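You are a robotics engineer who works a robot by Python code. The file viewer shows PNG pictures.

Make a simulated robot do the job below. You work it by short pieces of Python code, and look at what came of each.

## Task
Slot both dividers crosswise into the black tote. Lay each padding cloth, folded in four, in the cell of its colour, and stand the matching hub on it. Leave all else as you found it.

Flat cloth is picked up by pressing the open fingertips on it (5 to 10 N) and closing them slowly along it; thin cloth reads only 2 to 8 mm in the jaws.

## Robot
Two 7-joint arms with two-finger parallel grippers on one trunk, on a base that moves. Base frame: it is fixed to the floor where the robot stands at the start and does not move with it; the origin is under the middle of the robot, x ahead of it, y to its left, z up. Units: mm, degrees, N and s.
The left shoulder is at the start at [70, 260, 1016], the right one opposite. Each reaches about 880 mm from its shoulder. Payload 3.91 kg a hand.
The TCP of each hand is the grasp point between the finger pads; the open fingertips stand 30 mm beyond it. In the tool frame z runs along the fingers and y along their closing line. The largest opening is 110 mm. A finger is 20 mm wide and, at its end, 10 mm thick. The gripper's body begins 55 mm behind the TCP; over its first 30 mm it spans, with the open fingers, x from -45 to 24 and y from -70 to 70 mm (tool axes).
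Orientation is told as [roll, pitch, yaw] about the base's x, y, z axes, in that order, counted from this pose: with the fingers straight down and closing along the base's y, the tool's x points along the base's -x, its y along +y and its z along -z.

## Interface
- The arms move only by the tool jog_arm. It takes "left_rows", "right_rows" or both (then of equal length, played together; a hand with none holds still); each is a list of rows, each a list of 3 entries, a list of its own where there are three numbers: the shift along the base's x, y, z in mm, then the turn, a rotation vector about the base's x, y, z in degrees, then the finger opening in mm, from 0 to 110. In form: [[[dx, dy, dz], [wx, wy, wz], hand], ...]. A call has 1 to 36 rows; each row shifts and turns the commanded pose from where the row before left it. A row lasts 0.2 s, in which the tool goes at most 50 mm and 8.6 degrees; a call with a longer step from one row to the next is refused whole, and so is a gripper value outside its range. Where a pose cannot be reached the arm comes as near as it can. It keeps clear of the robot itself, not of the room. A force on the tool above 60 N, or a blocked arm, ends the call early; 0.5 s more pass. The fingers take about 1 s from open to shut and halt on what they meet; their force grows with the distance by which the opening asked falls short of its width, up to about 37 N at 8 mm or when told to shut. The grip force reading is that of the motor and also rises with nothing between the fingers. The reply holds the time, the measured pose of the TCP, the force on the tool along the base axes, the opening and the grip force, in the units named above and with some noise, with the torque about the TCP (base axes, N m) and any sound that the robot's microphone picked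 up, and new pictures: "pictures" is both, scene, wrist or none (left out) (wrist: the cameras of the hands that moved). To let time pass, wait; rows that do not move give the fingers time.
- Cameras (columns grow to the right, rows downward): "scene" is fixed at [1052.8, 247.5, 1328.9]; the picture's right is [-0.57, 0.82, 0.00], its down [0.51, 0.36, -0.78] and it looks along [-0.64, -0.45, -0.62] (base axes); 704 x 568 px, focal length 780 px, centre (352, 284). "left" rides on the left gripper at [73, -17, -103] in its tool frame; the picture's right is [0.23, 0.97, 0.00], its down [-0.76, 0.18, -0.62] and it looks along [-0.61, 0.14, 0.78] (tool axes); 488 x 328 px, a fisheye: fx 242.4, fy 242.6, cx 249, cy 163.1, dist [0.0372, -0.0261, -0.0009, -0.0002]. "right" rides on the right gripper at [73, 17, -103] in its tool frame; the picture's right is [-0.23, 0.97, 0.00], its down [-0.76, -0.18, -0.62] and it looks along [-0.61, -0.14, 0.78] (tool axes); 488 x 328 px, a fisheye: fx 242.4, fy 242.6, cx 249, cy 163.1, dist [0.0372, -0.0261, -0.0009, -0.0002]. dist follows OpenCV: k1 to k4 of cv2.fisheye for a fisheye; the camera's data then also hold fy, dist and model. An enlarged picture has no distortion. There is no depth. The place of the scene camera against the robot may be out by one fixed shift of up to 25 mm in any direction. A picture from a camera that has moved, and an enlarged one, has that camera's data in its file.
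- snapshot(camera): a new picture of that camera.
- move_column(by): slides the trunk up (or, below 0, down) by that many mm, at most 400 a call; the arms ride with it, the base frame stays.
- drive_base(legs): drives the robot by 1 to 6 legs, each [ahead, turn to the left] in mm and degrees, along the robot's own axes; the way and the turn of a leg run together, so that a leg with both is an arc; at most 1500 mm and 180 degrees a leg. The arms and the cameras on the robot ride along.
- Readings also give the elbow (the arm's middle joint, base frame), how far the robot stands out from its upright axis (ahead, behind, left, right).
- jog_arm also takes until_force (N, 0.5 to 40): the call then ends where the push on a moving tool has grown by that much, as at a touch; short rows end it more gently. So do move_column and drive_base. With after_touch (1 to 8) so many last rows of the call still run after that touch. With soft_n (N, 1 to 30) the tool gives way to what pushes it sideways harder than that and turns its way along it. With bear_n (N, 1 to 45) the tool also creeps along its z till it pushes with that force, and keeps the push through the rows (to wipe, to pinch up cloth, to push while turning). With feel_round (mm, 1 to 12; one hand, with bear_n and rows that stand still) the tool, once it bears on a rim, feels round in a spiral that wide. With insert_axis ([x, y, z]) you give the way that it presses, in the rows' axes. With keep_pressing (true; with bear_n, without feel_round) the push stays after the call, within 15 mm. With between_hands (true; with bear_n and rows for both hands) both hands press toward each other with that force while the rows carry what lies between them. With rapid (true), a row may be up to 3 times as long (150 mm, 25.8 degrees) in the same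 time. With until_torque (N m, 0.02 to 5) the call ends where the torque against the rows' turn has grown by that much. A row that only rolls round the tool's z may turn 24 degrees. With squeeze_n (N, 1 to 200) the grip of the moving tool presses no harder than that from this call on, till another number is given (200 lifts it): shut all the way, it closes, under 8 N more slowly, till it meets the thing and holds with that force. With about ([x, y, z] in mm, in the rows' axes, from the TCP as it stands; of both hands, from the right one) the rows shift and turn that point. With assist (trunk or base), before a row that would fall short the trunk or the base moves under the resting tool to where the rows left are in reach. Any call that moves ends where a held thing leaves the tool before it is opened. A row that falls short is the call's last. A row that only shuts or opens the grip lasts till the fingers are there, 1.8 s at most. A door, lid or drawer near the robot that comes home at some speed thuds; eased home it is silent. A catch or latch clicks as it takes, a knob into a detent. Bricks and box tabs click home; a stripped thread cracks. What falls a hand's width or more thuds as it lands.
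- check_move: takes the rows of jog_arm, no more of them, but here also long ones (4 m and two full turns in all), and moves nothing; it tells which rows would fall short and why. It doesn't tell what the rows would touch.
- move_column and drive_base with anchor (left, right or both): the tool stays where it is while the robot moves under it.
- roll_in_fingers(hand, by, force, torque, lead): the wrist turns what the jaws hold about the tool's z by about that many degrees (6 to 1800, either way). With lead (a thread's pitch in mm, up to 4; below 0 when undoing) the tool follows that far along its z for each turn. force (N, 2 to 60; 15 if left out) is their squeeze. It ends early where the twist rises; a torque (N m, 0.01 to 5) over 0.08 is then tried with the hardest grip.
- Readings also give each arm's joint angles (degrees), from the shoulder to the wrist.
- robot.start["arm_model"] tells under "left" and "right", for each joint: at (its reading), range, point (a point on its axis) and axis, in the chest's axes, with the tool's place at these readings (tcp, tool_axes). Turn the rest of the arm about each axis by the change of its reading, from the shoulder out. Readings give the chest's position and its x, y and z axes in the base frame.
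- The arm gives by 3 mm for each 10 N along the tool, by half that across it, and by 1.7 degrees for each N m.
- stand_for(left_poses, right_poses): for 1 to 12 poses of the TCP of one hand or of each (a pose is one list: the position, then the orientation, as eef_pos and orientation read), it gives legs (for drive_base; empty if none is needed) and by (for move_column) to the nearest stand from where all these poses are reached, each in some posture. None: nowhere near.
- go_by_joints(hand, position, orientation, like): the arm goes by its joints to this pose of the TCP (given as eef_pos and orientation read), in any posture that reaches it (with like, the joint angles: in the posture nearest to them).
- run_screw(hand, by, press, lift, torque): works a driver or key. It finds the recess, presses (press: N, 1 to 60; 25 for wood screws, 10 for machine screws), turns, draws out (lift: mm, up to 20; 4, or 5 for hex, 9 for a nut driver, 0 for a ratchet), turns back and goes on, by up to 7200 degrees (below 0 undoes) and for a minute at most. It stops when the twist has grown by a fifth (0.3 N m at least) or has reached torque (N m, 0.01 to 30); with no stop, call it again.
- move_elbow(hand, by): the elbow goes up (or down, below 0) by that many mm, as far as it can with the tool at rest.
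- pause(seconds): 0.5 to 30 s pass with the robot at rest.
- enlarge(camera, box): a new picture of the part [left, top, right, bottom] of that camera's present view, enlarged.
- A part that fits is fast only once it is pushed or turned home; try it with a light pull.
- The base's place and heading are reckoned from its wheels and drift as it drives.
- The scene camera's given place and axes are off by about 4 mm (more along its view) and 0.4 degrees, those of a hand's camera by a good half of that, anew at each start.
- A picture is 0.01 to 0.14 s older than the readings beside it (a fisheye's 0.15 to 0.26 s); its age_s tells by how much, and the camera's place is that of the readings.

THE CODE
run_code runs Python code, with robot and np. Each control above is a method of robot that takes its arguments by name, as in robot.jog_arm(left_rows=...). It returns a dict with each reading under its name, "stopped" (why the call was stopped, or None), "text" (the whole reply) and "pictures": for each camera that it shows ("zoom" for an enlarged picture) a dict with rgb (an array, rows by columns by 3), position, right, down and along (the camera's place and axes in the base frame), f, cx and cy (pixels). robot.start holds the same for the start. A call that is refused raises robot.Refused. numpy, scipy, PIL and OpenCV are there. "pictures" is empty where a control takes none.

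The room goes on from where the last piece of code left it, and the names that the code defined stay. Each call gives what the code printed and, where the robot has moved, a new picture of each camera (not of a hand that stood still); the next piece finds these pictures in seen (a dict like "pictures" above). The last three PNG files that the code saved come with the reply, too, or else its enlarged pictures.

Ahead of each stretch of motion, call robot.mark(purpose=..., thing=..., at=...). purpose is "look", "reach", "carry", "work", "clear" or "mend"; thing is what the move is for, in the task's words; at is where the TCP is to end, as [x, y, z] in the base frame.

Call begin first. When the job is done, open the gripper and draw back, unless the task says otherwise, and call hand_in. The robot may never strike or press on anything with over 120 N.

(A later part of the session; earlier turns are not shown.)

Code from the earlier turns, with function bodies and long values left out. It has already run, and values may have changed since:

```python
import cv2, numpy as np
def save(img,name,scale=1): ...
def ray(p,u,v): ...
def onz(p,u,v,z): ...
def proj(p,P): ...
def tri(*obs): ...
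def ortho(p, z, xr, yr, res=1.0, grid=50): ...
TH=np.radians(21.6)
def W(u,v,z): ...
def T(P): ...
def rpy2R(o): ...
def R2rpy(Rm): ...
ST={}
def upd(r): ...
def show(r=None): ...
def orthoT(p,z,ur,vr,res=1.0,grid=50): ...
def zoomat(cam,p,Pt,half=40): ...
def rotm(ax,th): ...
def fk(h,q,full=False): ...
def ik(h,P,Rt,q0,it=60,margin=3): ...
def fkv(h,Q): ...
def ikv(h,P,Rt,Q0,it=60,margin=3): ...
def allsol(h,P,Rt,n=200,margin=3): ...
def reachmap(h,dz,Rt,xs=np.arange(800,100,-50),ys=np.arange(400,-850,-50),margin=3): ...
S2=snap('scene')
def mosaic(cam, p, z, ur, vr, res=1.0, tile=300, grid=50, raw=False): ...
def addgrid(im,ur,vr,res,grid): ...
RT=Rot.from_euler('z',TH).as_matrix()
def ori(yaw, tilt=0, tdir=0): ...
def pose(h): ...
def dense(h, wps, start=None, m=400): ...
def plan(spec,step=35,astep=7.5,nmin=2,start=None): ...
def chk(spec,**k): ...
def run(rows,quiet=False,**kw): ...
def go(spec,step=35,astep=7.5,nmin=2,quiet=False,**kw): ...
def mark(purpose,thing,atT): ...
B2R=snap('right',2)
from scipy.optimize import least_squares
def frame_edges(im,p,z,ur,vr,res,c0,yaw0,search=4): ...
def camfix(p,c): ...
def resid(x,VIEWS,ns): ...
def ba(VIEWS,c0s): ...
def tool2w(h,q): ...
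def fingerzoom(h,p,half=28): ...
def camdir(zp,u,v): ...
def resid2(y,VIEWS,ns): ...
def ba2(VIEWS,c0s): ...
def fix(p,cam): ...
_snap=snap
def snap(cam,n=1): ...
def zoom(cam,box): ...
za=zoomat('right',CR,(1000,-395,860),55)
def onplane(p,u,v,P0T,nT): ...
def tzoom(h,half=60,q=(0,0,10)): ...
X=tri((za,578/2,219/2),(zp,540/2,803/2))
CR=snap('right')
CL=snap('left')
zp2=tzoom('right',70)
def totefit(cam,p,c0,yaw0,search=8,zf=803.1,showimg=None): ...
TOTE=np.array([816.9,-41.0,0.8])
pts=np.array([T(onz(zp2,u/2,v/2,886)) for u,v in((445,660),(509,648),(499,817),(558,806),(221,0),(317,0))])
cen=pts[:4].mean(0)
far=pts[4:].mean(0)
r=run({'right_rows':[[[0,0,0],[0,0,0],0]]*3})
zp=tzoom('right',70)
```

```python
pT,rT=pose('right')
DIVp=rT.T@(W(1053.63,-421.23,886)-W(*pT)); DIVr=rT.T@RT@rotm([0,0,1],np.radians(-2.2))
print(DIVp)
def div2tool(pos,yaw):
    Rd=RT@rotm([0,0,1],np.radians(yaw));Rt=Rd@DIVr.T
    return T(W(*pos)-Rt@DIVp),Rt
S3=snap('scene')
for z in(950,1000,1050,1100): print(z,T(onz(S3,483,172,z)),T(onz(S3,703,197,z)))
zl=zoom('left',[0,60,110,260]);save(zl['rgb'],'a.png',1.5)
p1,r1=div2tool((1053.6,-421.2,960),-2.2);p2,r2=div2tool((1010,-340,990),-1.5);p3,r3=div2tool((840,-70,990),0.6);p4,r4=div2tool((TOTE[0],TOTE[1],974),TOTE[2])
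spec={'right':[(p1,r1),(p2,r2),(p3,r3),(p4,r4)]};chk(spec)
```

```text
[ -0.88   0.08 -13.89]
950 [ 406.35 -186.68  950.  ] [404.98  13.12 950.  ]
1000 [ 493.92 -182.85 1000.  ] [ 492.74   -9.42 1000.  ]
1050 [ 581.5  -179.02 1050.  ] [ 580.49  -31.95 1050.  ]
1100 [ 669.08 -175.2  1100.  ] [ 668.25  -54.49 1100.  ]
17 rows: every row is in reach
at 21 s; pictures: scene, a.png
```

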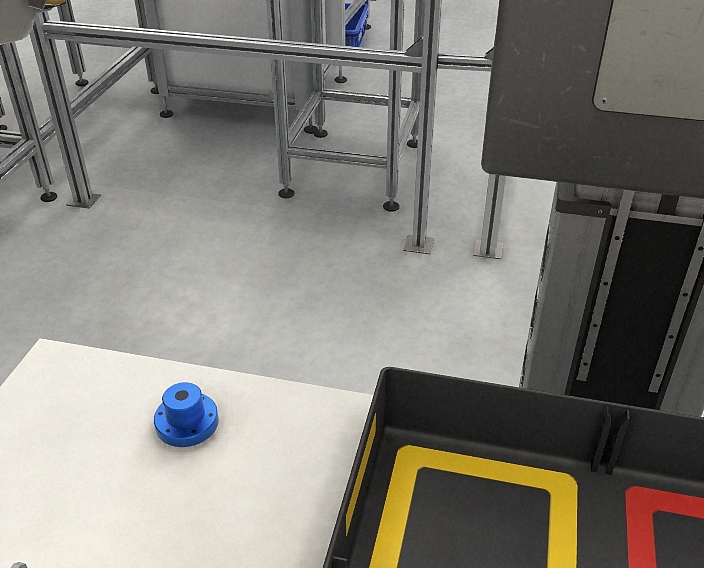

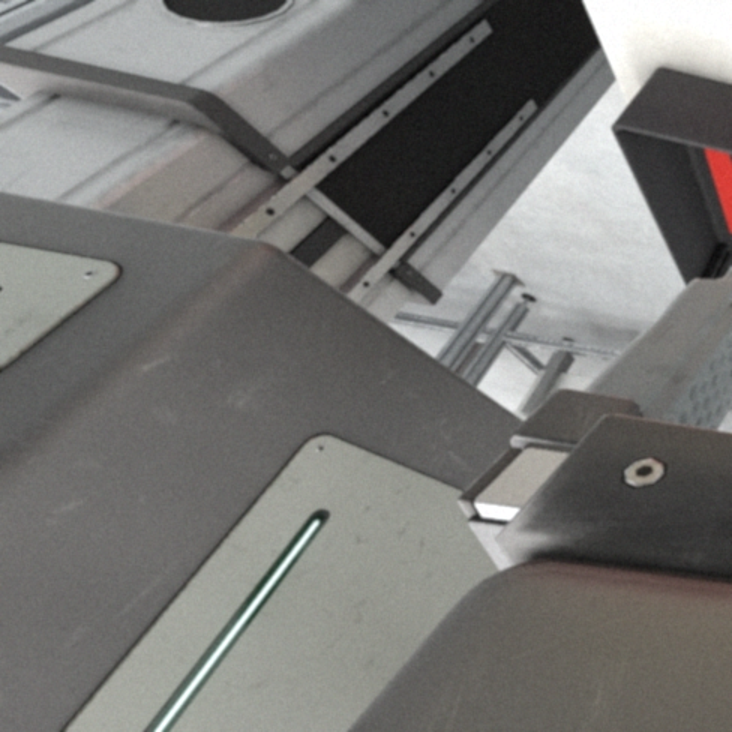

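```python
c=onplane(zl,272/1.5,245/1.5,(0,180,0),[0,1,0]);print(c)
if c[0]<605:
    mark('carry','divider with the notch up',p4)
    r=go(spec,step=32);r=upd(robot.pause(seconds=0.5));show(r)
    CL=snap('left');S3=snap('scene')
    zs=zoom('scene',[540,330,700,490]);save(zs['rgb'],'a.png',1.5)
    zf_=zoomat('left',CL,(1000,-40,885),22);zn_=zoomat('left',CL,(635,-43,885),22)
    save(np.hstack([zn_['rgb'],zf_['rgb']]),'b.png',1.4)
```

```text
[ 574.33  180.   1035.85]
left T [ 871.4   295.03 1099.8 ] rpy [-0.2, -21.8, -68.0] w 110.0 gf 0.0 F [0.1, -0.2, 0.0] J [132.6, 55.7, -121.8, 123.5, -59.2, 30.1, 72.5]
right T [816.82 -40.86 959.7 ] rpy [0.0, -0.1, -157.6] w 4.7 gf 37.3 F [-0.1, 0.1, -1.2] J [105.3, 4.3, -106.5, 123.8, -68.9, 4.5, 27.8]
base T [438.52   0.61] 22.4 chest z 1216.3 t 25.4
left T [ 871.44  295.13 1099.8 ] rpy [-0.2, -21.8, -68.0] w 110.0 gf 0.1 F [0.1, -0.2, 0.1] J [132.6, 55.7, -121.8, 123.5, -59.2, 30.1, 72.5]
right T [817.21 -40.69 960.3 ] rpy [0.0, -0.1, -157.6] w 4.7 gf 37.1 F [-0.1, 0.2, -1.0] J [105.4, 4.3, -106.5, 123.8, -68.9, 4.5, 27.7]
base T [438.52   0.61] 22.4 chest z 1216.3 t 25.9
at 26 s; pictures: scene, right, a.png, b.png
```

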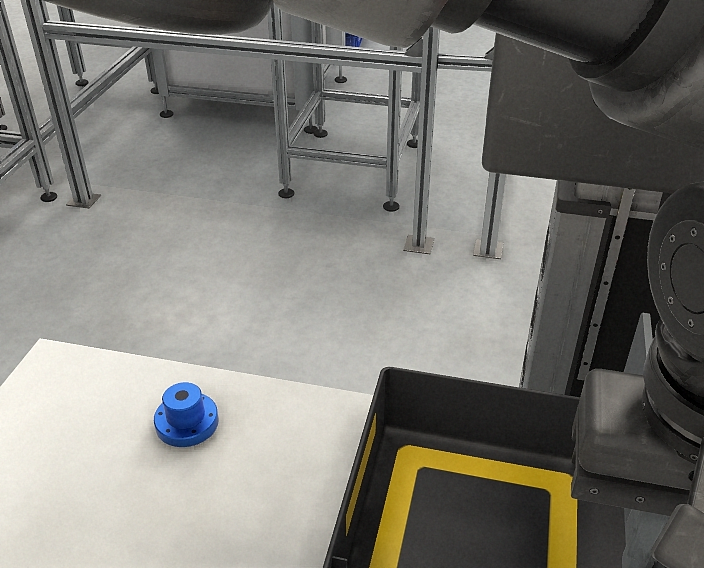

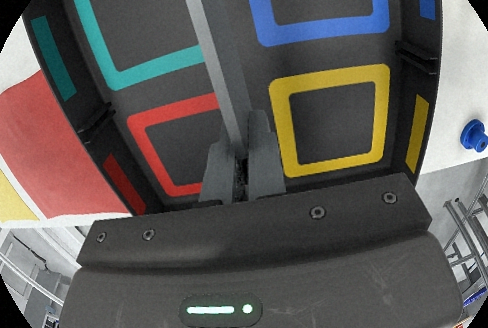

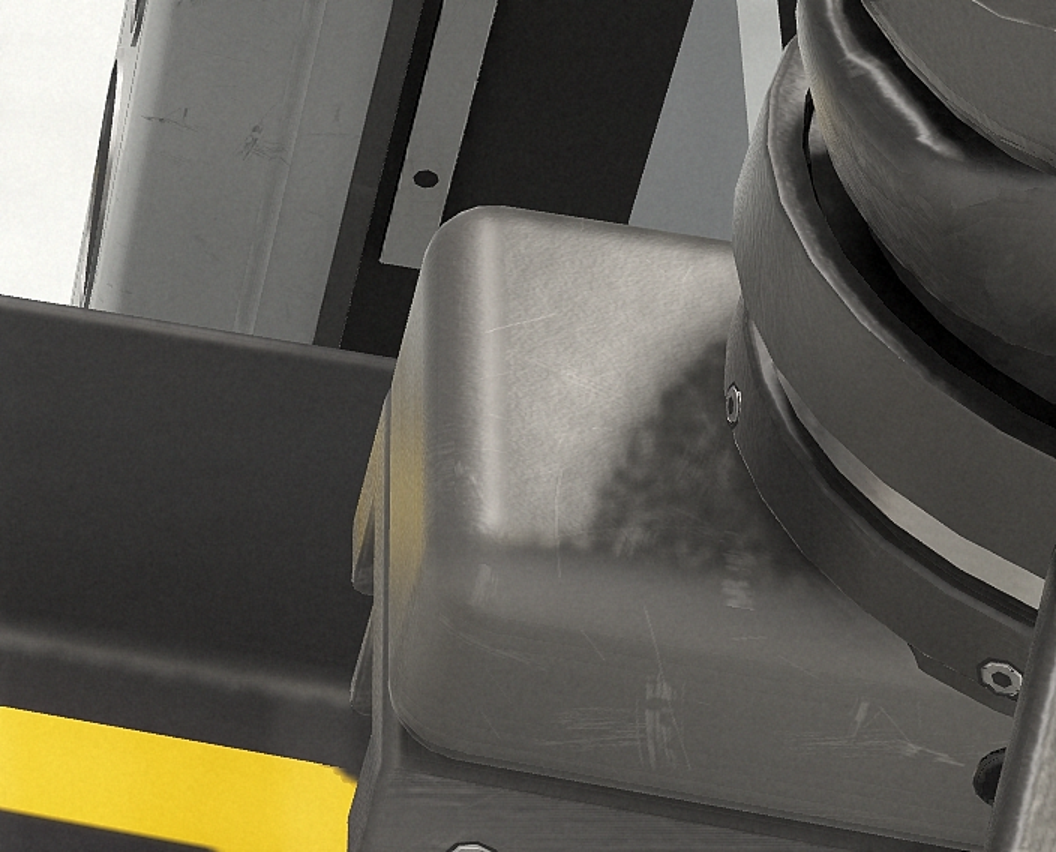

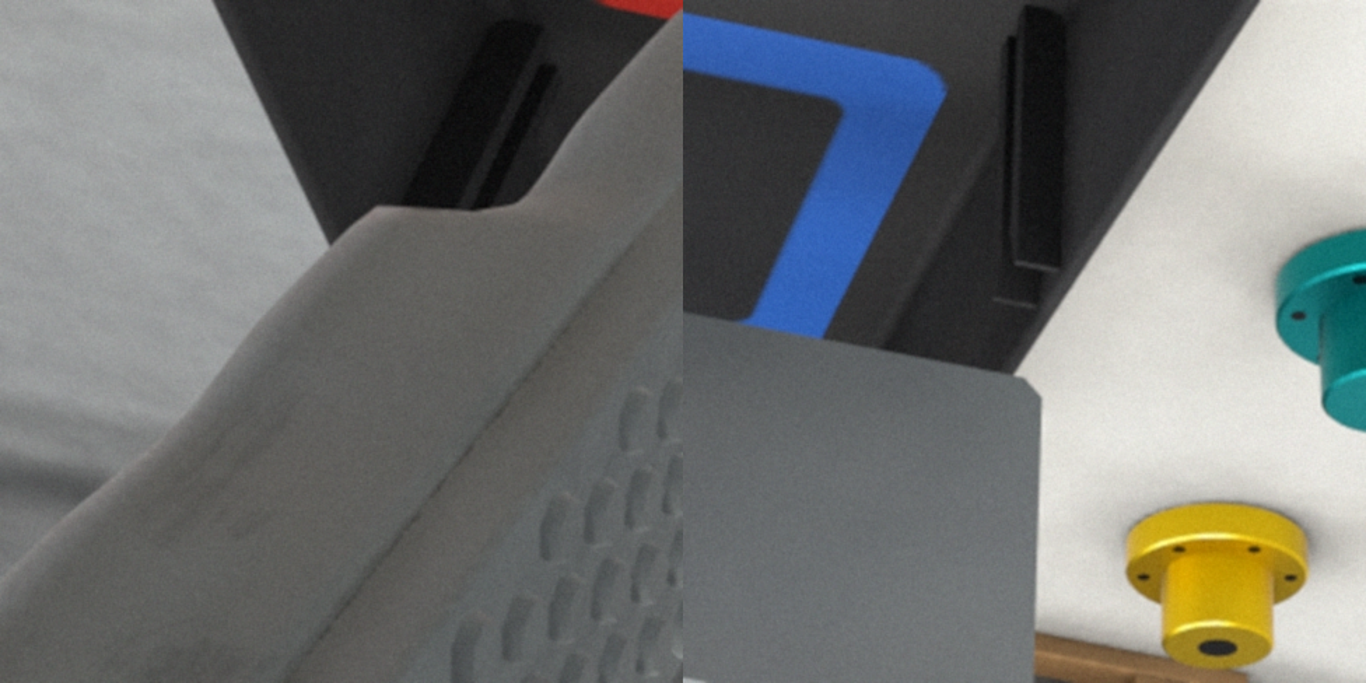

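```python
CR=snap('right')
c,o=totefit('right',CR,TOTE[:2],TOTE[2],showimg='a.png')
nT=[-np.sin(np.radians(.8)),np.cos(np.radians(.8)),0]
def px(u,v): return (u-683)/1.4,v/1.4
print('div far end',onplane(zf_,*px(1041,399),(817,-38.5,0),nT),onplane(zf_,*px(1022,377),(817,-38.5,0),nT),onplane(zf_,*px(690,313),(817,-38.5,0),nT))
print('rib top',onplane(zf_,*px(1059,268),(817,-41+9,0),nT),onplane(zf_,*px(1016,262),(817,-41+9,0),nT),onplane(zf_,*px(1036,306),(817,-41-9,0),nT),onplane(zf_,*px(994,299),(817,-41-9,0),nT))
```

```text
right tote [817.4  -39.37   0.77] n 191 med 0.25383783326499554
div far end [1001.88  -35.92  900.55] [997.62 -35.98 896.11] [926.37 -36.97 895.69]
rib top [1002.93  -29.4   871.76] [993.42 -29.54 872.35] [1004.04  -47.39  870.53] [994.48 -47.52 870.8 ]
at 26 s; pictures: a.png
```

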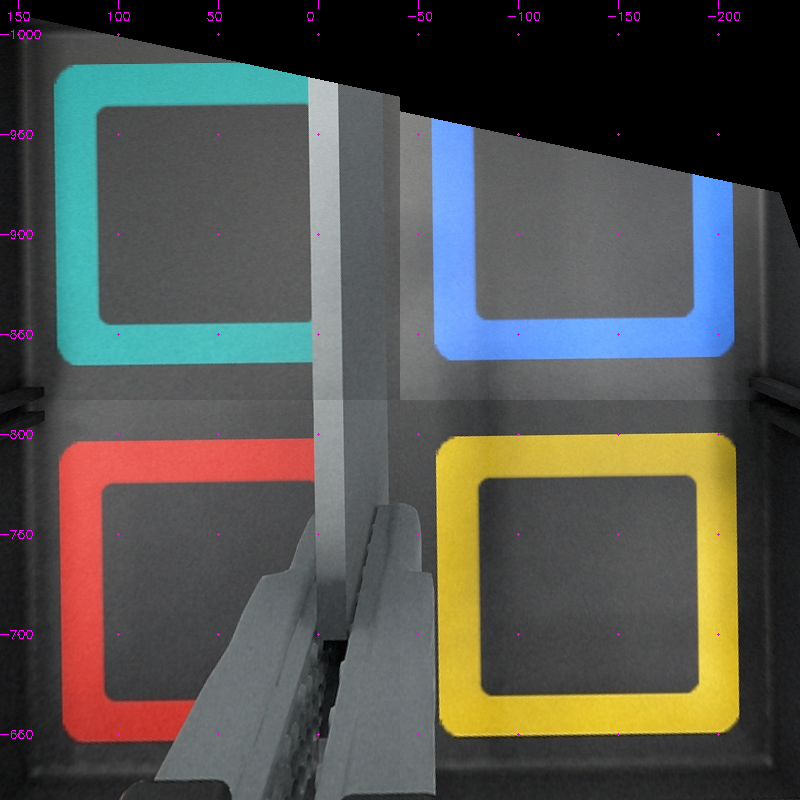

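```python
TOTE=np.array([817.2,-39.7,0.78])
pa,ra=div2tool((TOTE[0],TOTE[1],964),TOTE[2]);pb,rb=div2tool((TOTE[0],TOTE[1],879),TOTE[2])
mark('carry','divider with the notch up',pb)
r=go({'right':[(pa,ra),(pb,rb)]},step=8,until_force=6)
print(r['text'][:400]);print(pb)
```

```text
STOPPED: stopped in row 12 (right hand): the force on the tool changed by as much as was asked; the commanded pose now lies on the row's line, as far along as the tool got
left T [ 871.5  295.  1099.8] rpy [-0.2, -21.8, -68.0] w 110.0 gf 0.0 F [0.1, 0.0, 0.5] J [132.6, 55.7, -121.8, 123.5, -59.2, 30.1, 72.5]
right T [818.56 -39.72 868.3 ] rpy [-0.3, -0.3, -157.3] w 4.7 gf 37.1 F [0.6, -0.3, -1.1] J [93.6, 2.7, -113.6, 117.2, -66.9, -7.0, 21.6]
base T [438.52   0.61] 22.4 chest z 1216.3 t 30.6
time_s: 30.6
left_eef_pos: [701.7, 595.1, 1099.8]
left_orientation: [-0.2, -21.8, -68.0]
left_wrist_force: [0.1, 0.0, 0.5]
left_ft_torque: [0.04, 0.02, -0.03]
left_width: 110.0
left_finger_force: 0.0
left_joint angles: [132.6, 55.7, -121.8, 123.5, -59.2, 30.1, 72.5]
left_elbow: [435.0, 778.0, 1363.0]
right_eef_pos: [775.7, 264.4, 868.3]
right_orientation: [-0.3, -0.3, -157.3]
right_wrist_force: [0
[817.98 -39.56 865.1 ]
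at 31 s; pictures: scene, right
```

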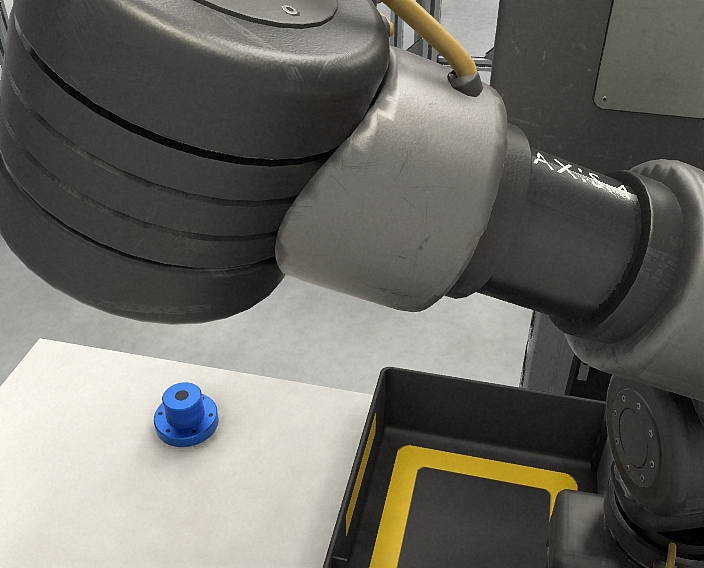

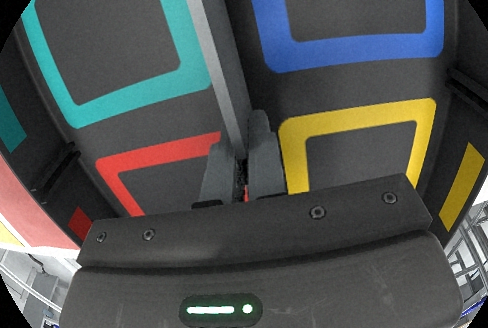

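```python
mark('clear','divider with the notch up',(820,-42,935))
r=run({'right_rows':[[[0,0,0],[0,0,0],30]]},quiet=True)
mark('reach','divider with the notch down',(1033,-370.7,872))
spec={'right':[((818.5,-40,925),None,30),((850,-90,955),None,30),((1010,-335,955),ori(177.4),30),((1033,-370.7,922),None,30)]}
r=go(spec,step=38);r=upd(robot.pause(seconds=0.5));show(r)
zp=tzoom('right',75);save(zp['rgb'],'a.png',2)
CL=snap('left');zl=zoomat('left',CL,(1060,-371,850),22);save(zl['rgb'],'b.png',2)
zs=zoom('scene',[540,380,700,540]);save(zs['rgb'],'c.png',1.2)
```

```text
left T [ 871.27  294.98 1100.  ] rpy [-0.1, -21.8, -68.0] w 110.0 gf 0.0 F [0.9, 0.2, -0.5] J [132.6, 55.7, -121.8, 123.5, -59.2, 30.0, 72.5]
right T [1032.65 -371.53  922.  ] rpy [0.0, -0.1, -161.1] w 29.9 gf 0.0 F [-0.1, 0.2, -0.1] J [102.6, 37.5, -123.3, 79.8, -66.6, 14.4, -44.5]
base T [438.52   0.61] 22.4 chest z 1216.6 t 34.2
left T [ 871.37  294.94 1099.9 ] rpy [-0.2, -21.8, -68.0] w 110.0 gf 0.0 F [0.7, 0.2, -0.2] J [132.6, 55.7, -121.8, 123.5, -59.2, 30.0, 72.5]
right T [1032.65 -371.53  922.2 ] rpy [0.0, -0.1, -161.1] w 29.9 gf 0.0 F [-0.1, 0.2, 0.2] J [102.7, 37.5, -123.3, 79.9, -66.6, 14.2, -44.5]
base T [438.52   0.61] 22.4 chest z 1216.6 t 34.7
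at 35 s; pictures: scene, right, a.png, b.png, c.png
```

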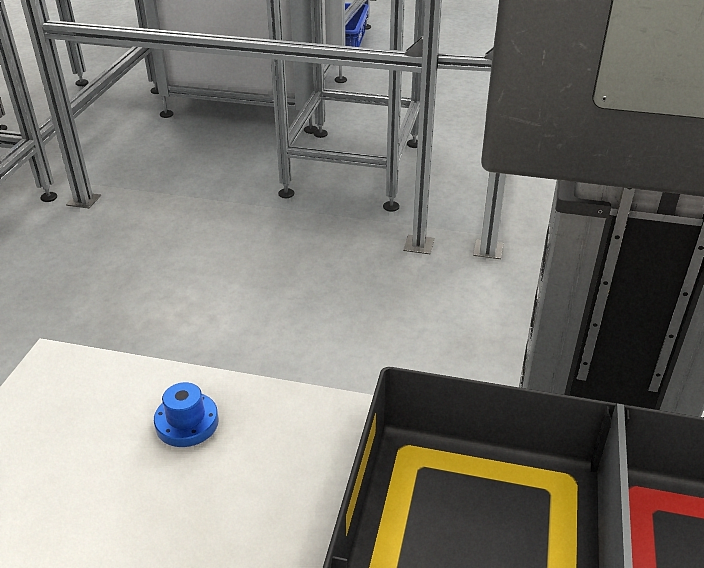

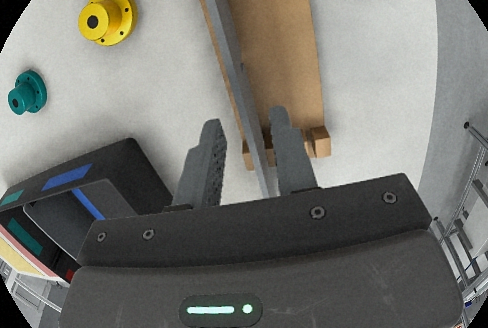

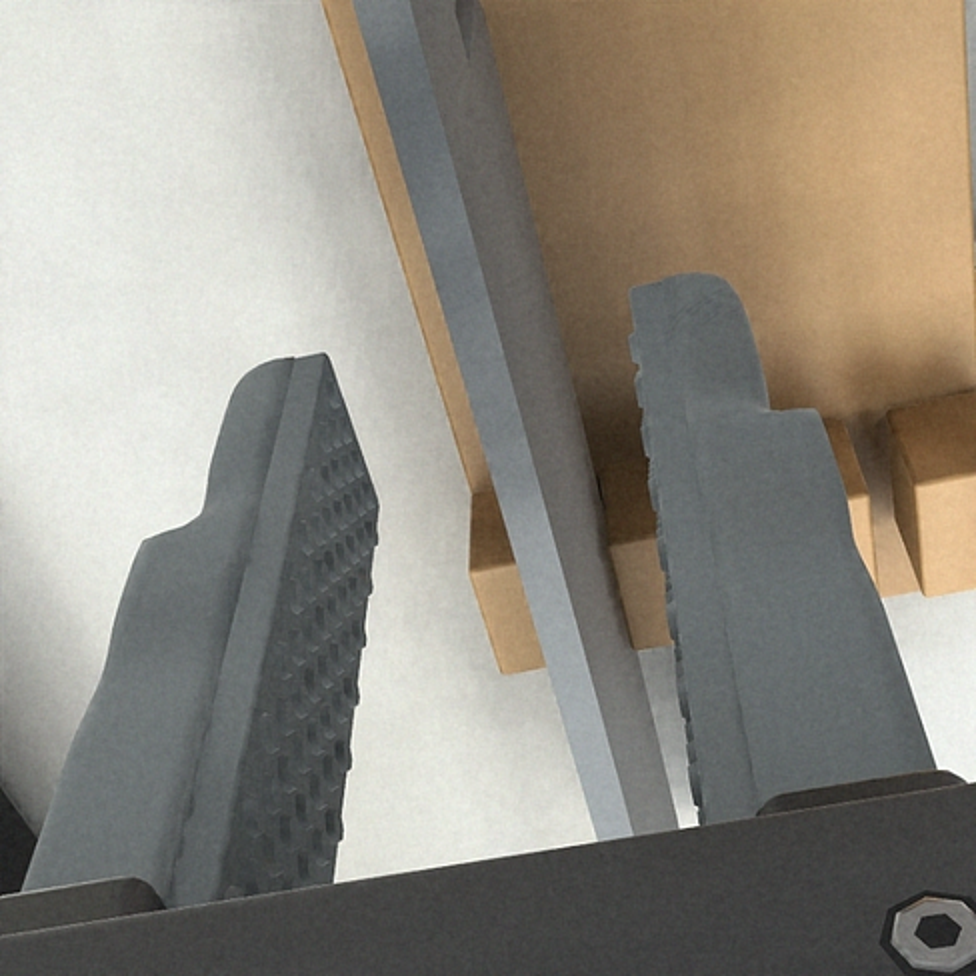

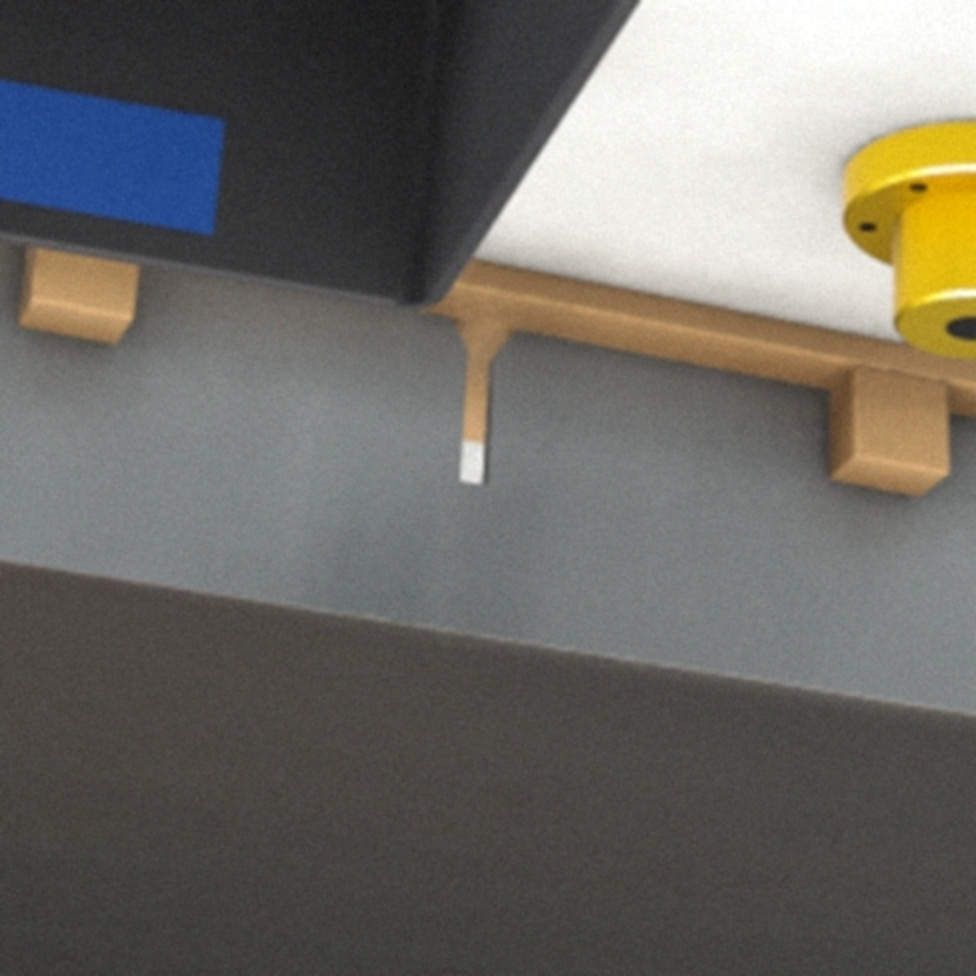

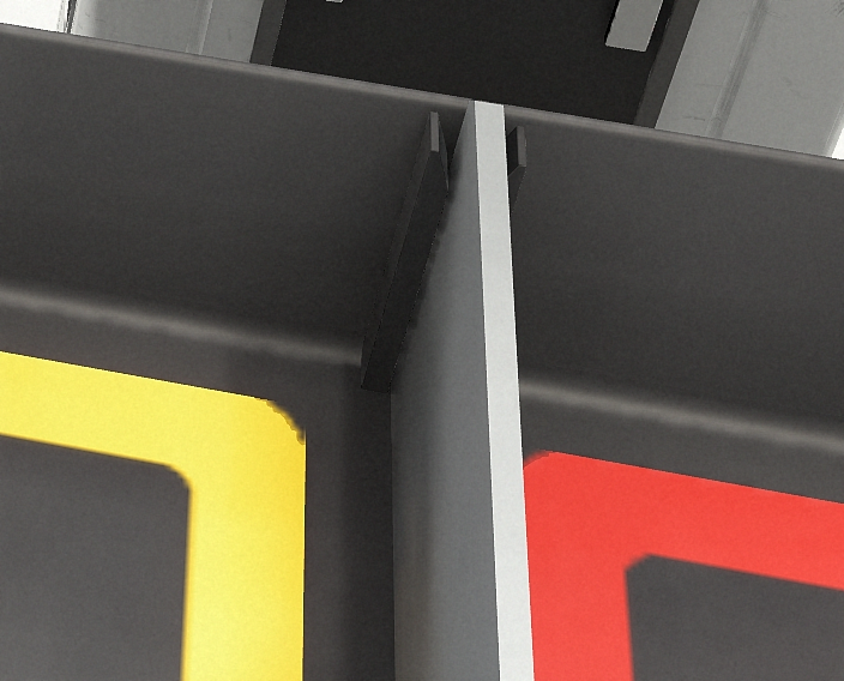

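```python
pts=np.array([T(onz(zp,u/2,v/2,886)) for u,v in((354,0),(410,0),(596,840),(633,835))]);print(pts)
a=pts[:2].mean(0);b=pts[2:].mean(0);yawB=np.degrees(np.arctan2(a[1]-b[1],a[0]-b[0]));print(yawB)
def vB(u): return b[1]+(u-b[0])*np.tan(np.radians(yawB))
nT=[-np.sin(np.radians(yawB)),np.cos(np.radians(yawB)),0]
n1=onplane(zl,459/2,483/2,(1055,vB(1055)+2.5,0),nT);n2=onplane(zl,488/2,486/2,(1055,vB(1055)+2.5,0),nT);print(n1,n2)
print(onplane(zp,469/2,62/2,(1055,vB(1055)-2.5,0),nT),onplane(zp,455/2,10/2,(1055,vB(1055)-2.5,0),nT))
print(onplane(zp2,38/2,534/2,(1055,vB(1055)-2.5,0),nT),onplane(zp2,63/2,583/2,(1055,vB(1055)-2.5,0),nT))
mark('reach','divider with the notch down',(1033,vB(1033),872))
r=go({'right':[((1033,vB(1033),872),ori(180+yawB),22)]},step=20,quiet=True)
r=run({'right_rows':[[[0,0,0],[0,0,0],0]]*3})
```

```text
[[1072.84 -369.44  886.  ]
 [1071.46 -374.38  886.  ]
 [ 958.32 -364.83  886.  ]
 [ 957.92 -370.02  886.  ]]
-2.2529883777858517
[1052.79 -368.65  849.11] [1059.86 -368.93  848.52]
[1053.04 -373.66  846.68] [1059.56 -373.92  847.93]
[1058.79 -373.89  847.29] [1052.5  -373.64  847.28]
left T [ 871.27  294.98 1099.9 ] rpy [-0.2, -21.8, -68.0] w 110.0 gf 0.1 F [0.6, 0.1, -0.3] J [132.6, 55.7, -121.8, 123.5, -59.2, 30.0, 72.5]
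right T [1033.74 -370.14  872.3 ] rpy [0.1, -0.2, -160.5] w 4.4 gf 36.8 F [0.4, -0.4, 1.8] J [96.8, 36.3, -123.6, 76.6, -62.5, 12.0, -45.8]
base T [438.52   0.61] 22.4 chest z 1216.6 t 37.1
at 37 s; pictures: scene, right
```

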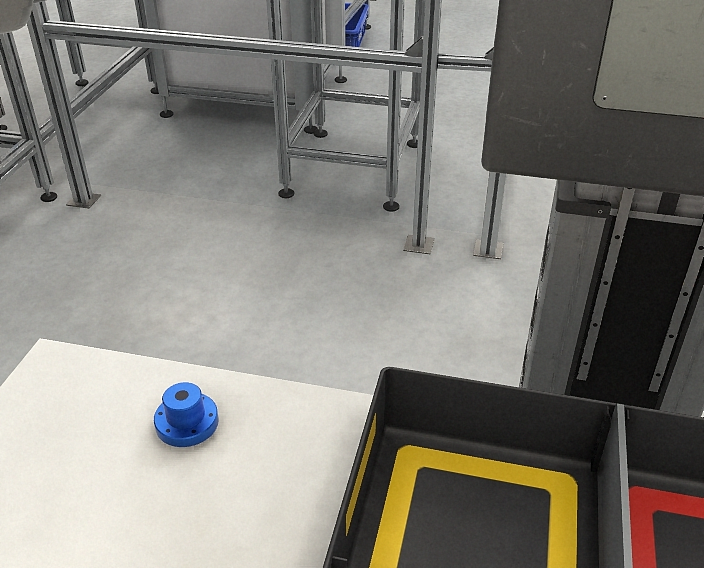

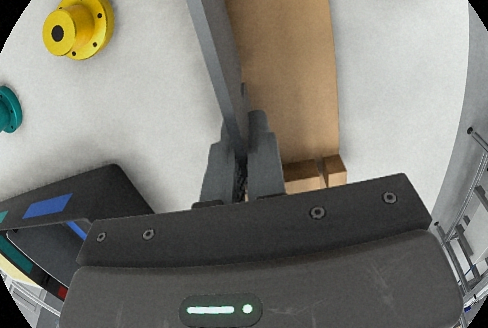

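```python
pT,rT=pose('right')
DIVp=rT.T@(W(1056.0,vB(1056),886)-W(*pT)); DIVr=rT.T@RT@rotm([0,0,1],np.radians(yawB));print(DIVp)
wp=[div2tool((1056,vB(1056),955),yawB),div2tool((1025,-325,995),-12),div2tool((840,-70,995),-82),div2tool((TOTE[0],TOTE[1],972),TOTE[2]-90)]
spec={'right':wp};chk(spec)
mark('carry','divider with the notch down',wp[-1][0])
r=go(spec,step=32);r=upd(robot.pause(seconds=0.5));show(r)
CL=snap('left');CR=snap('right')
c,o=totefit('right',CR,TOTE[:2],TOTE[2],showimg='a.png')
z1_=zoomat('left',CL,(817,140,885),35);z2_=zoomat('left',CL,(817,-40,885),35)
save(np.hstack([z1_['rgb'],z2_['rgb']]),'b.png',1.4)
```

```text
[ 22.24   0.35 -13.78]
15 rows: every row is in reach
left T [ 871.27  294.98 1099.9 ] rpy [-0.2, -21.8, -68.0] w 110.0 gf 0.0 F [0.4, -0.1, -0.1] J [132.6, 55.7, -121.8, 123.5, -59.2, 30.1, 72.5]
right T [816.57 -16.78 958.3 ] rpy [0.1, 0.0, 112.3] w 4.4 gf 36.9 F [0.1, 0.0, -1.1] J [104.7, 0.8, -105.7, 120.4, -69.4, 5.1, 118.2]
base T [438.52   0.61] 22.4 chest z 1216.3 t 40.7
left T [ 871.35  295.16 1099.8 ] rpy [-0.2, -21.8, -68.0] w 110.0 gf 0.0 F [0.2, 0.1, -0.3] J [132.6, 55.7, -121.8, 123.5, -59.2, 30.1, 72.5]
right T [816.79 -16.76 958.4 ] rpy [0.1, 0.0, 112.4] w 4.4 gf 37.1 F [0.1, -0.3, -1.2] J [104.7, 0.9, -105.6, 120.4, -69.4, 5.2, 118.1]
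base T [438.52   0.61] 22.4 chest z 1216.2 t 41.2
right tote [818.05 -38.87   0.78] n 144 med 0.19139386628863164
at 41 s; pictures: scene, right, a.png, b.png
```

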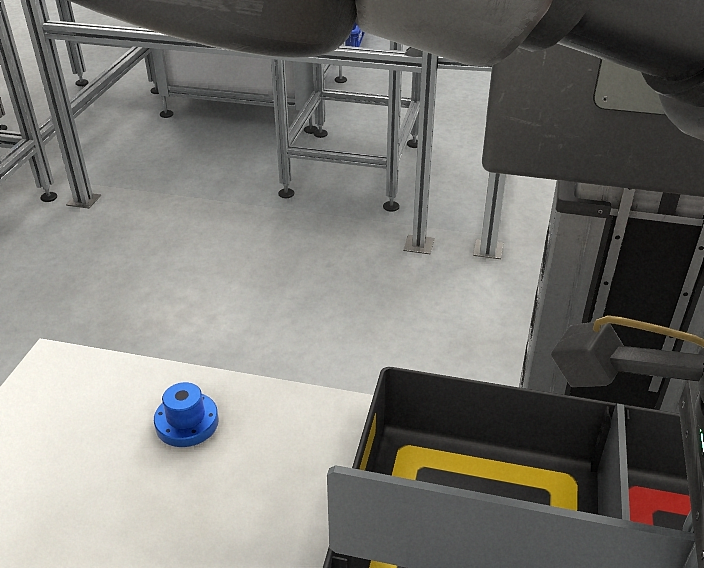

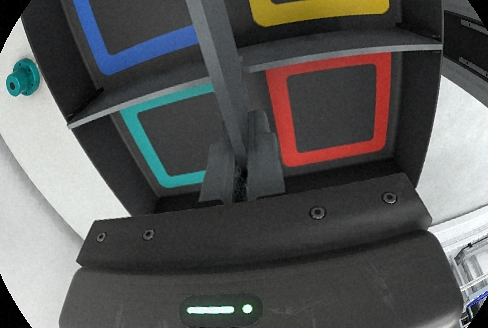

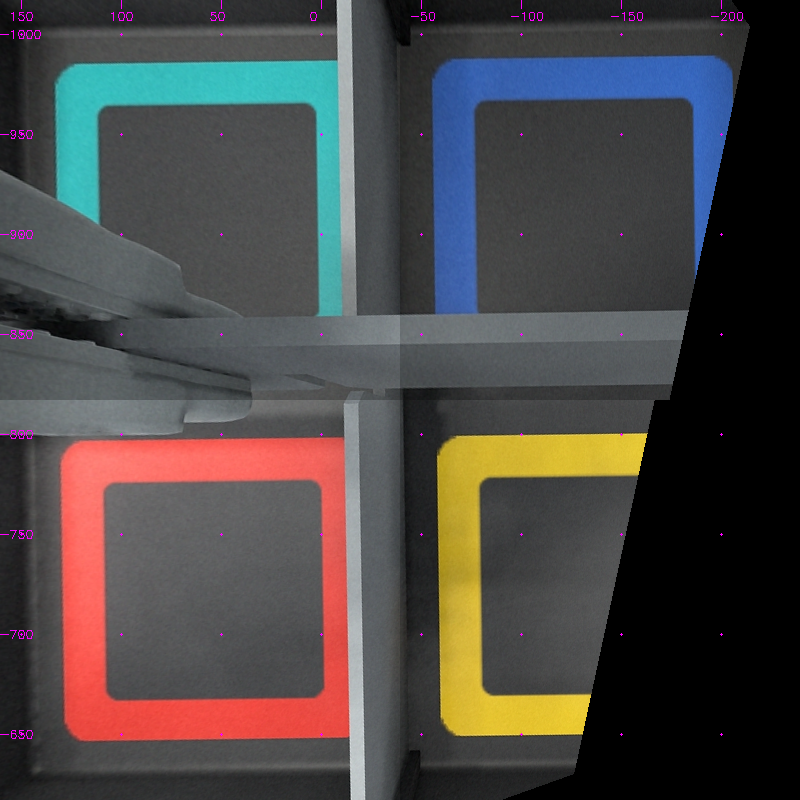

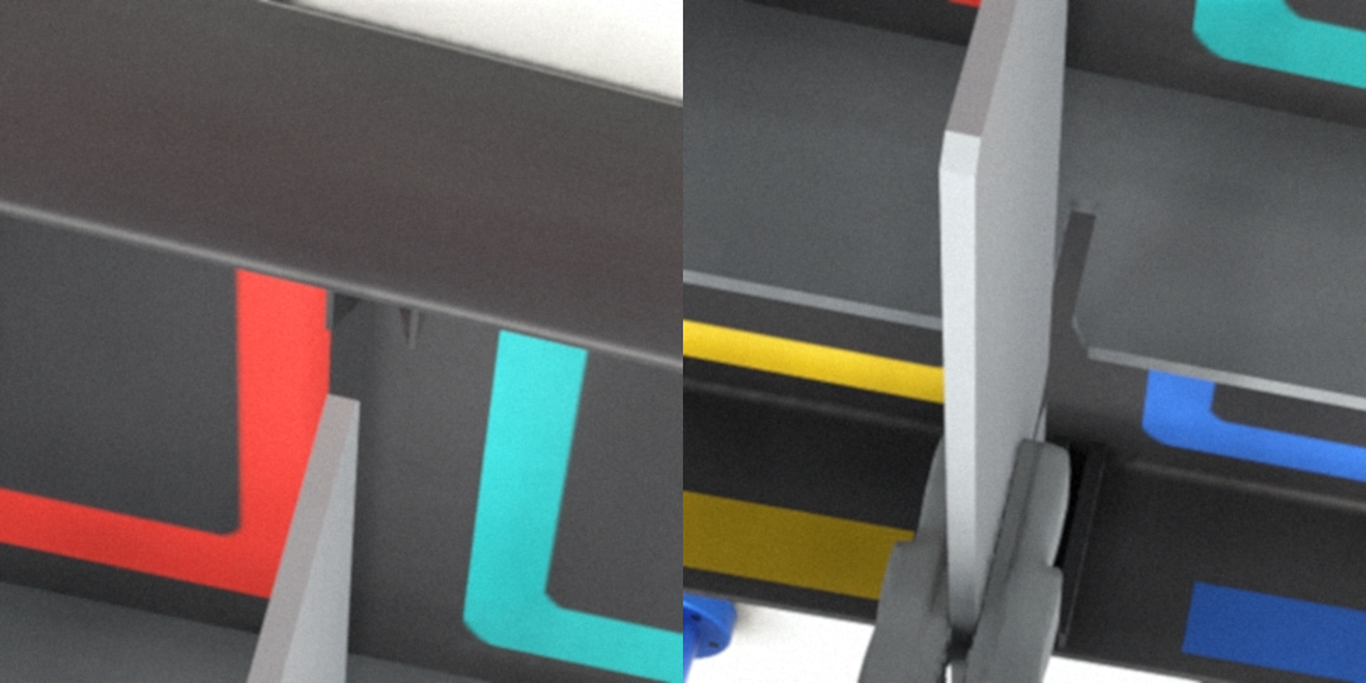

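```python
print('A notch',onplane(z2_,*px(1071,210),(817,-37,0),[0,1,0]),onplane(z2_,*px(1096,214),(817,-37,0),[0,1,0]))
print('B end',onplane(z1_,329/1.4,395/1.4,(817,145,0),[0,1,0]),onplane(z1_,360/1.4,401/1.4,(817,145,0),[0,1,0]))
TOTE=np.array([817.9,-39.2,0.78])
pa,ra=div2tool((TOTE[0],TOTE[1],964),TOTE[2]-90);pb,rb=div2tool((TOTE[0],TOTE[1],879),TOTE[2]-90)
mark('carry','divider with the notch down',pb)
r=go({'right':[(pa,ra),(pb,rb)]},step=8,until_force=7)
print(pb,ST['right_ft_torque'])
```

```text
A notch [815.49 -37.   846.18] [821.43 -37.   845.84]
B end [811.87 145.   897.85] [817.24 145.   897.55]
STOPPED: stopped in row 12 (right hand): the force on the tool changed by as much as was asked; the commanded pose now lies on the row's line, as far along as the tool got
left T [ 871.22  295.11 1099.8 ] rpy [-0.2, -21.8, -68.0] w 110.0 gf 0.0 F [0.3, 0.5, 0.5] J [132.6, 55.7, -121.8, 123.5, -59.2, 30.1, 72.5]
right T [818.27 -16.27 868.4 ] rpy [0.1, -0.1, 112.3] w 4.7 gf 36.8 F [-0.2, 1.1, 0.7] J [93.5, -0.9, -112.9, 114.1, -67.4, -5.9, 112.8]
base T [438.52   0.61] 22.4 chest z 1216.2 t 45.8
[817.86 -16.91 865.3 ] [-0.38, -0.11, -0.02]
at 46 s; pictures: scene, right
```

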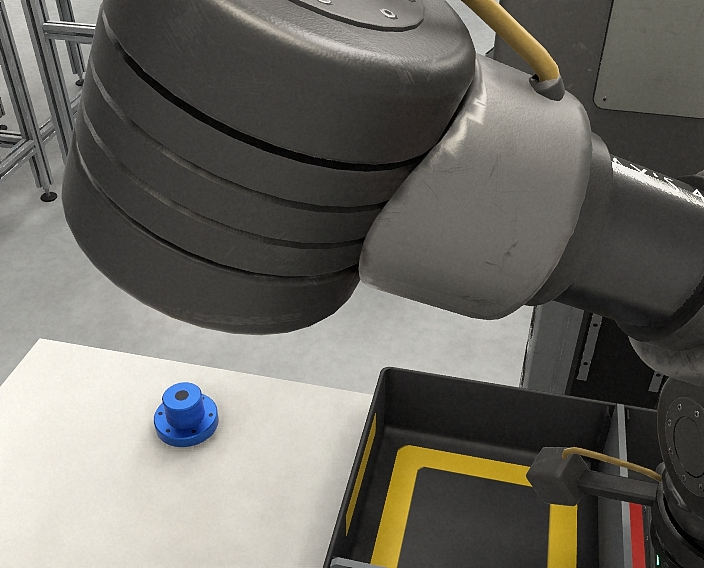

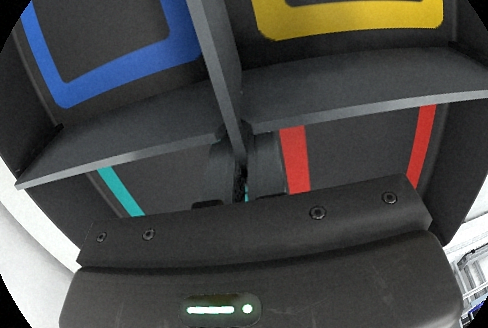

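```python
mark('clear','divider with the notch down',(850,-60,1040))
r=run({'right_rows':[[[0,0,0],[0,0,0],28]]},quiet=True)
r=go({'right':[((818.3,-16.5,925),None,28),((860,-110,1040),ori(90),36)]})
r=upd(robot.pause(seconds=0.5))
CR=snap('right');CL=snap('left')
save(zoomat('left',CL,(817,-40,850),105)['rgb'],'a.png',2)
def feas(h,base,PT,Rw,chest=1216,margin=4,q0=None):
    a=TH+np.radians(base[2]);Rb=rotm([0,0,1],a);PT=np.atleast_2d(np.array(PT,float))
    P=np.array([Rb.T@(W(*p)-W(base[0],base[1],chest)) for p in PT]);Rw=[Rw]*len(P) if np.ndim(Rw)==2 else Rw
    Rs=np.array([Rb.T@x for x in Rw]);ok=np.zeros(len(P),bool)
    for j7 in(0,100,-100):
      for q in([100,25,-120,95,-60,10,j7],[110,0,-135,110,-40,0,j7]):
        Q,e=ikv(h,P,Rs,np.tile(q,(len(P),1)),45,margin);ok|=e<1
    return ok
def foldpts(uf,un,v): return [(uf,v,830),(uf-40,v,900),((uf+un)/2,v,960),(un+40,v,900),(un,v,835),(un-10,v,900)]
for nm,(vr,vl) in dict(red=(212,472),yel=(550,808)).items():
  for bu in(270,300,330):
    for bv in(440,480,520):
        good=[hd for hd in range(-40,45,5) if feas('right',(bu,bv,hd),foldpts(905,622,vr),ori(90)).all() and feas('left',(bu,bv,hd),foldpts(910,625,vl),ori(-90)).all()]
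        print(nm,bu,bv,good)
```

```text
left T [ 871.46  295.44 1099.7 ] rpy [-0.2, -21.8, -68.0] w 110.0 gf 0.0 F [0.4, -0.2, -0.2] J [132.6, 55.7, -121.8, 123.5, -59.2, 30.0, 72.5]
right T [ 859.98 -110.33 1039.8 ] rpy [-0.2, -0.5, 111.7] w 36.7 gf 0.0 F [0.0, 0.3, 0.3] J [116.4, 18.1, -106.1, 124.6, -69.1, 16.1, 106.5]
base T [438.52   0.61] 22.4 chest z 1216.6 t 48.7
red 270 440 [-10, -5]
red 270 480 [-10, -5]
red 270 520 [-10]
red 300 440 [-10]
red 300 480 [-15, -10]
red 300 520 [-15, -10]
red 330 440 []
red 330 480 [-15]
red 330 520 [-25, -20, -15]
yel 270 440 []
yel 270 480 [10]
yel 270 520 [5, 10]
yel 300 440 [10, 15]
yel 300 480 [10, 15]
yel 300 520 [10, 15]
yel 330 440 [10, 15, 20]
yel 330 480 [15, 20]
yel 330 520 [15, 20]
at 49 s; pictures: scene, right, a.png
```

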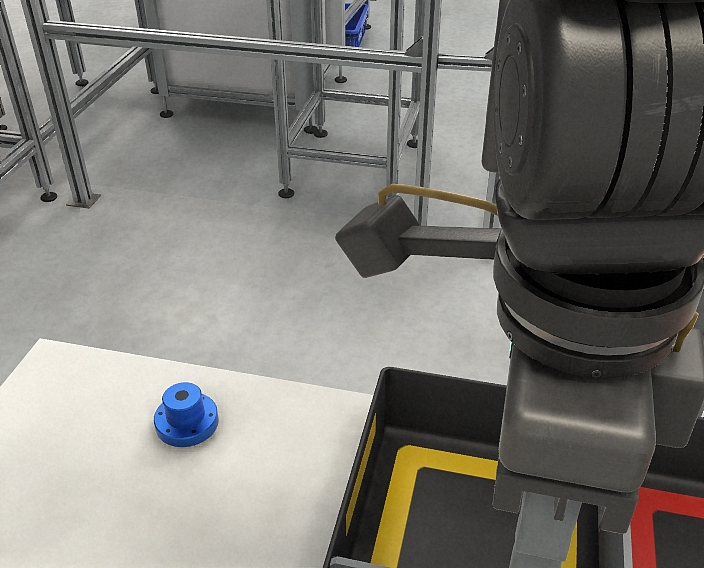

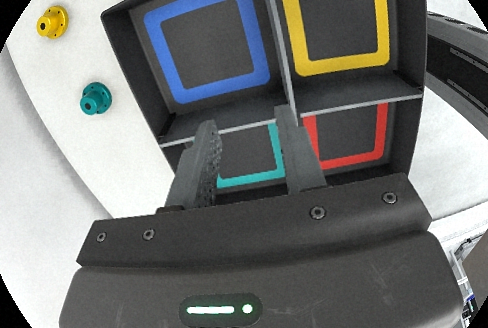

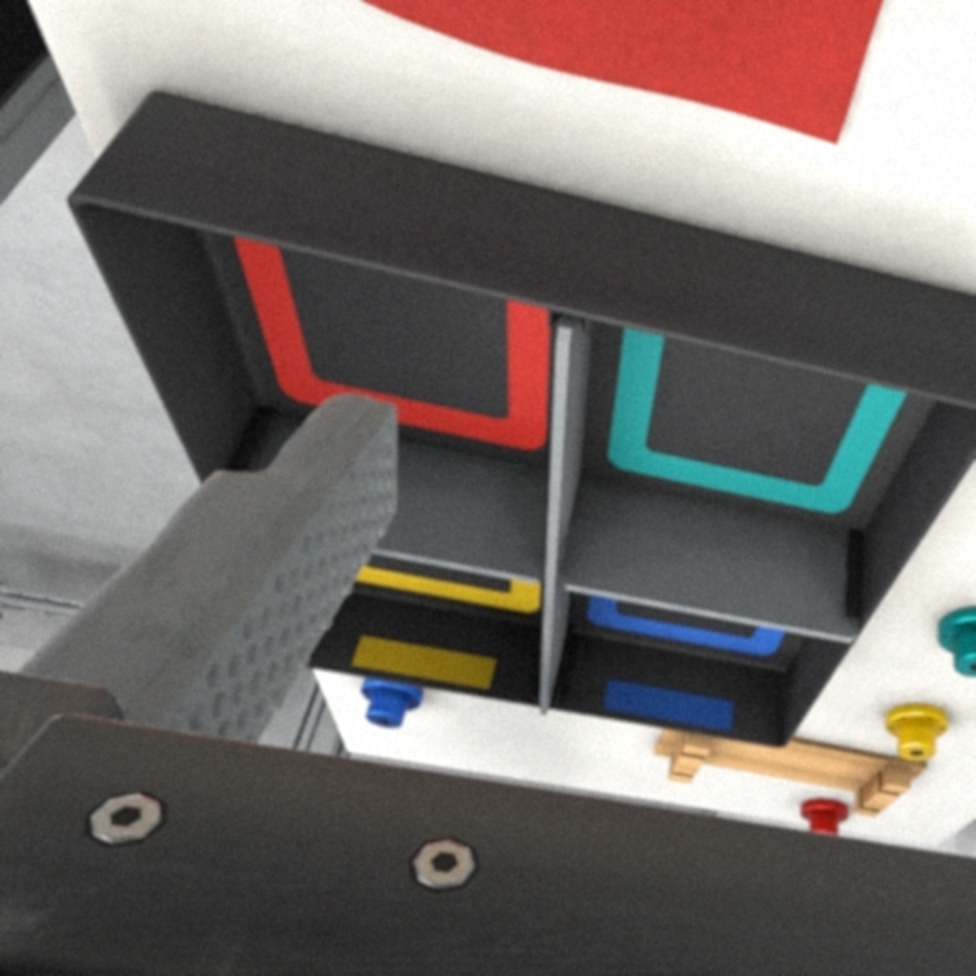

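```python
print(T(onz(S2,418,245,0)),T(onz(S2,82,202,0)))
mark('reach','red padding cloth',(691,268,1040))
r=upd(robot.drive_base(legs=[[-200,-90.8],[-363,0],[0,75]]));show(r)
r=upd(robot.pause(seconds=0.7));show(r)
CR=snap('right');CL=snap('left')
save(mosaic('left',CL,801,(560,1220),(100,880),0.8,260),'a.png')
```

```text
[-790.23 -401.15    0.  ] [ -775.56 -1475.91     0.  ]
left T [ 831.87  647.22 1100.2 ] rpy [-0.2, -21.8, -85.7] w 110.0 gf 0.0 F [-0.2, 0.0, -0.1] J [132.5, 55.7, -121.6, 123.4, -59.4, 30.1, 72.5]
right T [ 697.77  264.51 1040.2 ] rpy [-0.2, 0.1, 93.9] w 36.7 gf 0.0 F [0.0, 0.1, 0.1] J [116.5, 17.7, -106.0, 124.4, -69.5, 16.3, 106.6]
base T [336.77 503.16] 4.4 chest z 1216.6 t 59.1
left T [ 831.78  646.72 1100.2 ] rpy [-0.2, -21.8, -85.7] w 110.0 gf 0.2 F [0.2, -0.3, 0.1] J [132.5, 55.8, -121.6, 123.4, -59.4, 30.1, 72.5]
right T [ 697.59  264.04 1040.  ] rpy [-0.2, 0.0, 93.9] w 36.7 gf 0.0 F [-0.1, -0.1, 0.2] J [116.5, 17.7, -106.0, 124.4, -69.5, 16.3, 106.6]
base T [336.68 503.2 ] 4.4 chest z 1216.6 t 59.8
at 60 s; pictures: scene, right, left, a.png
```

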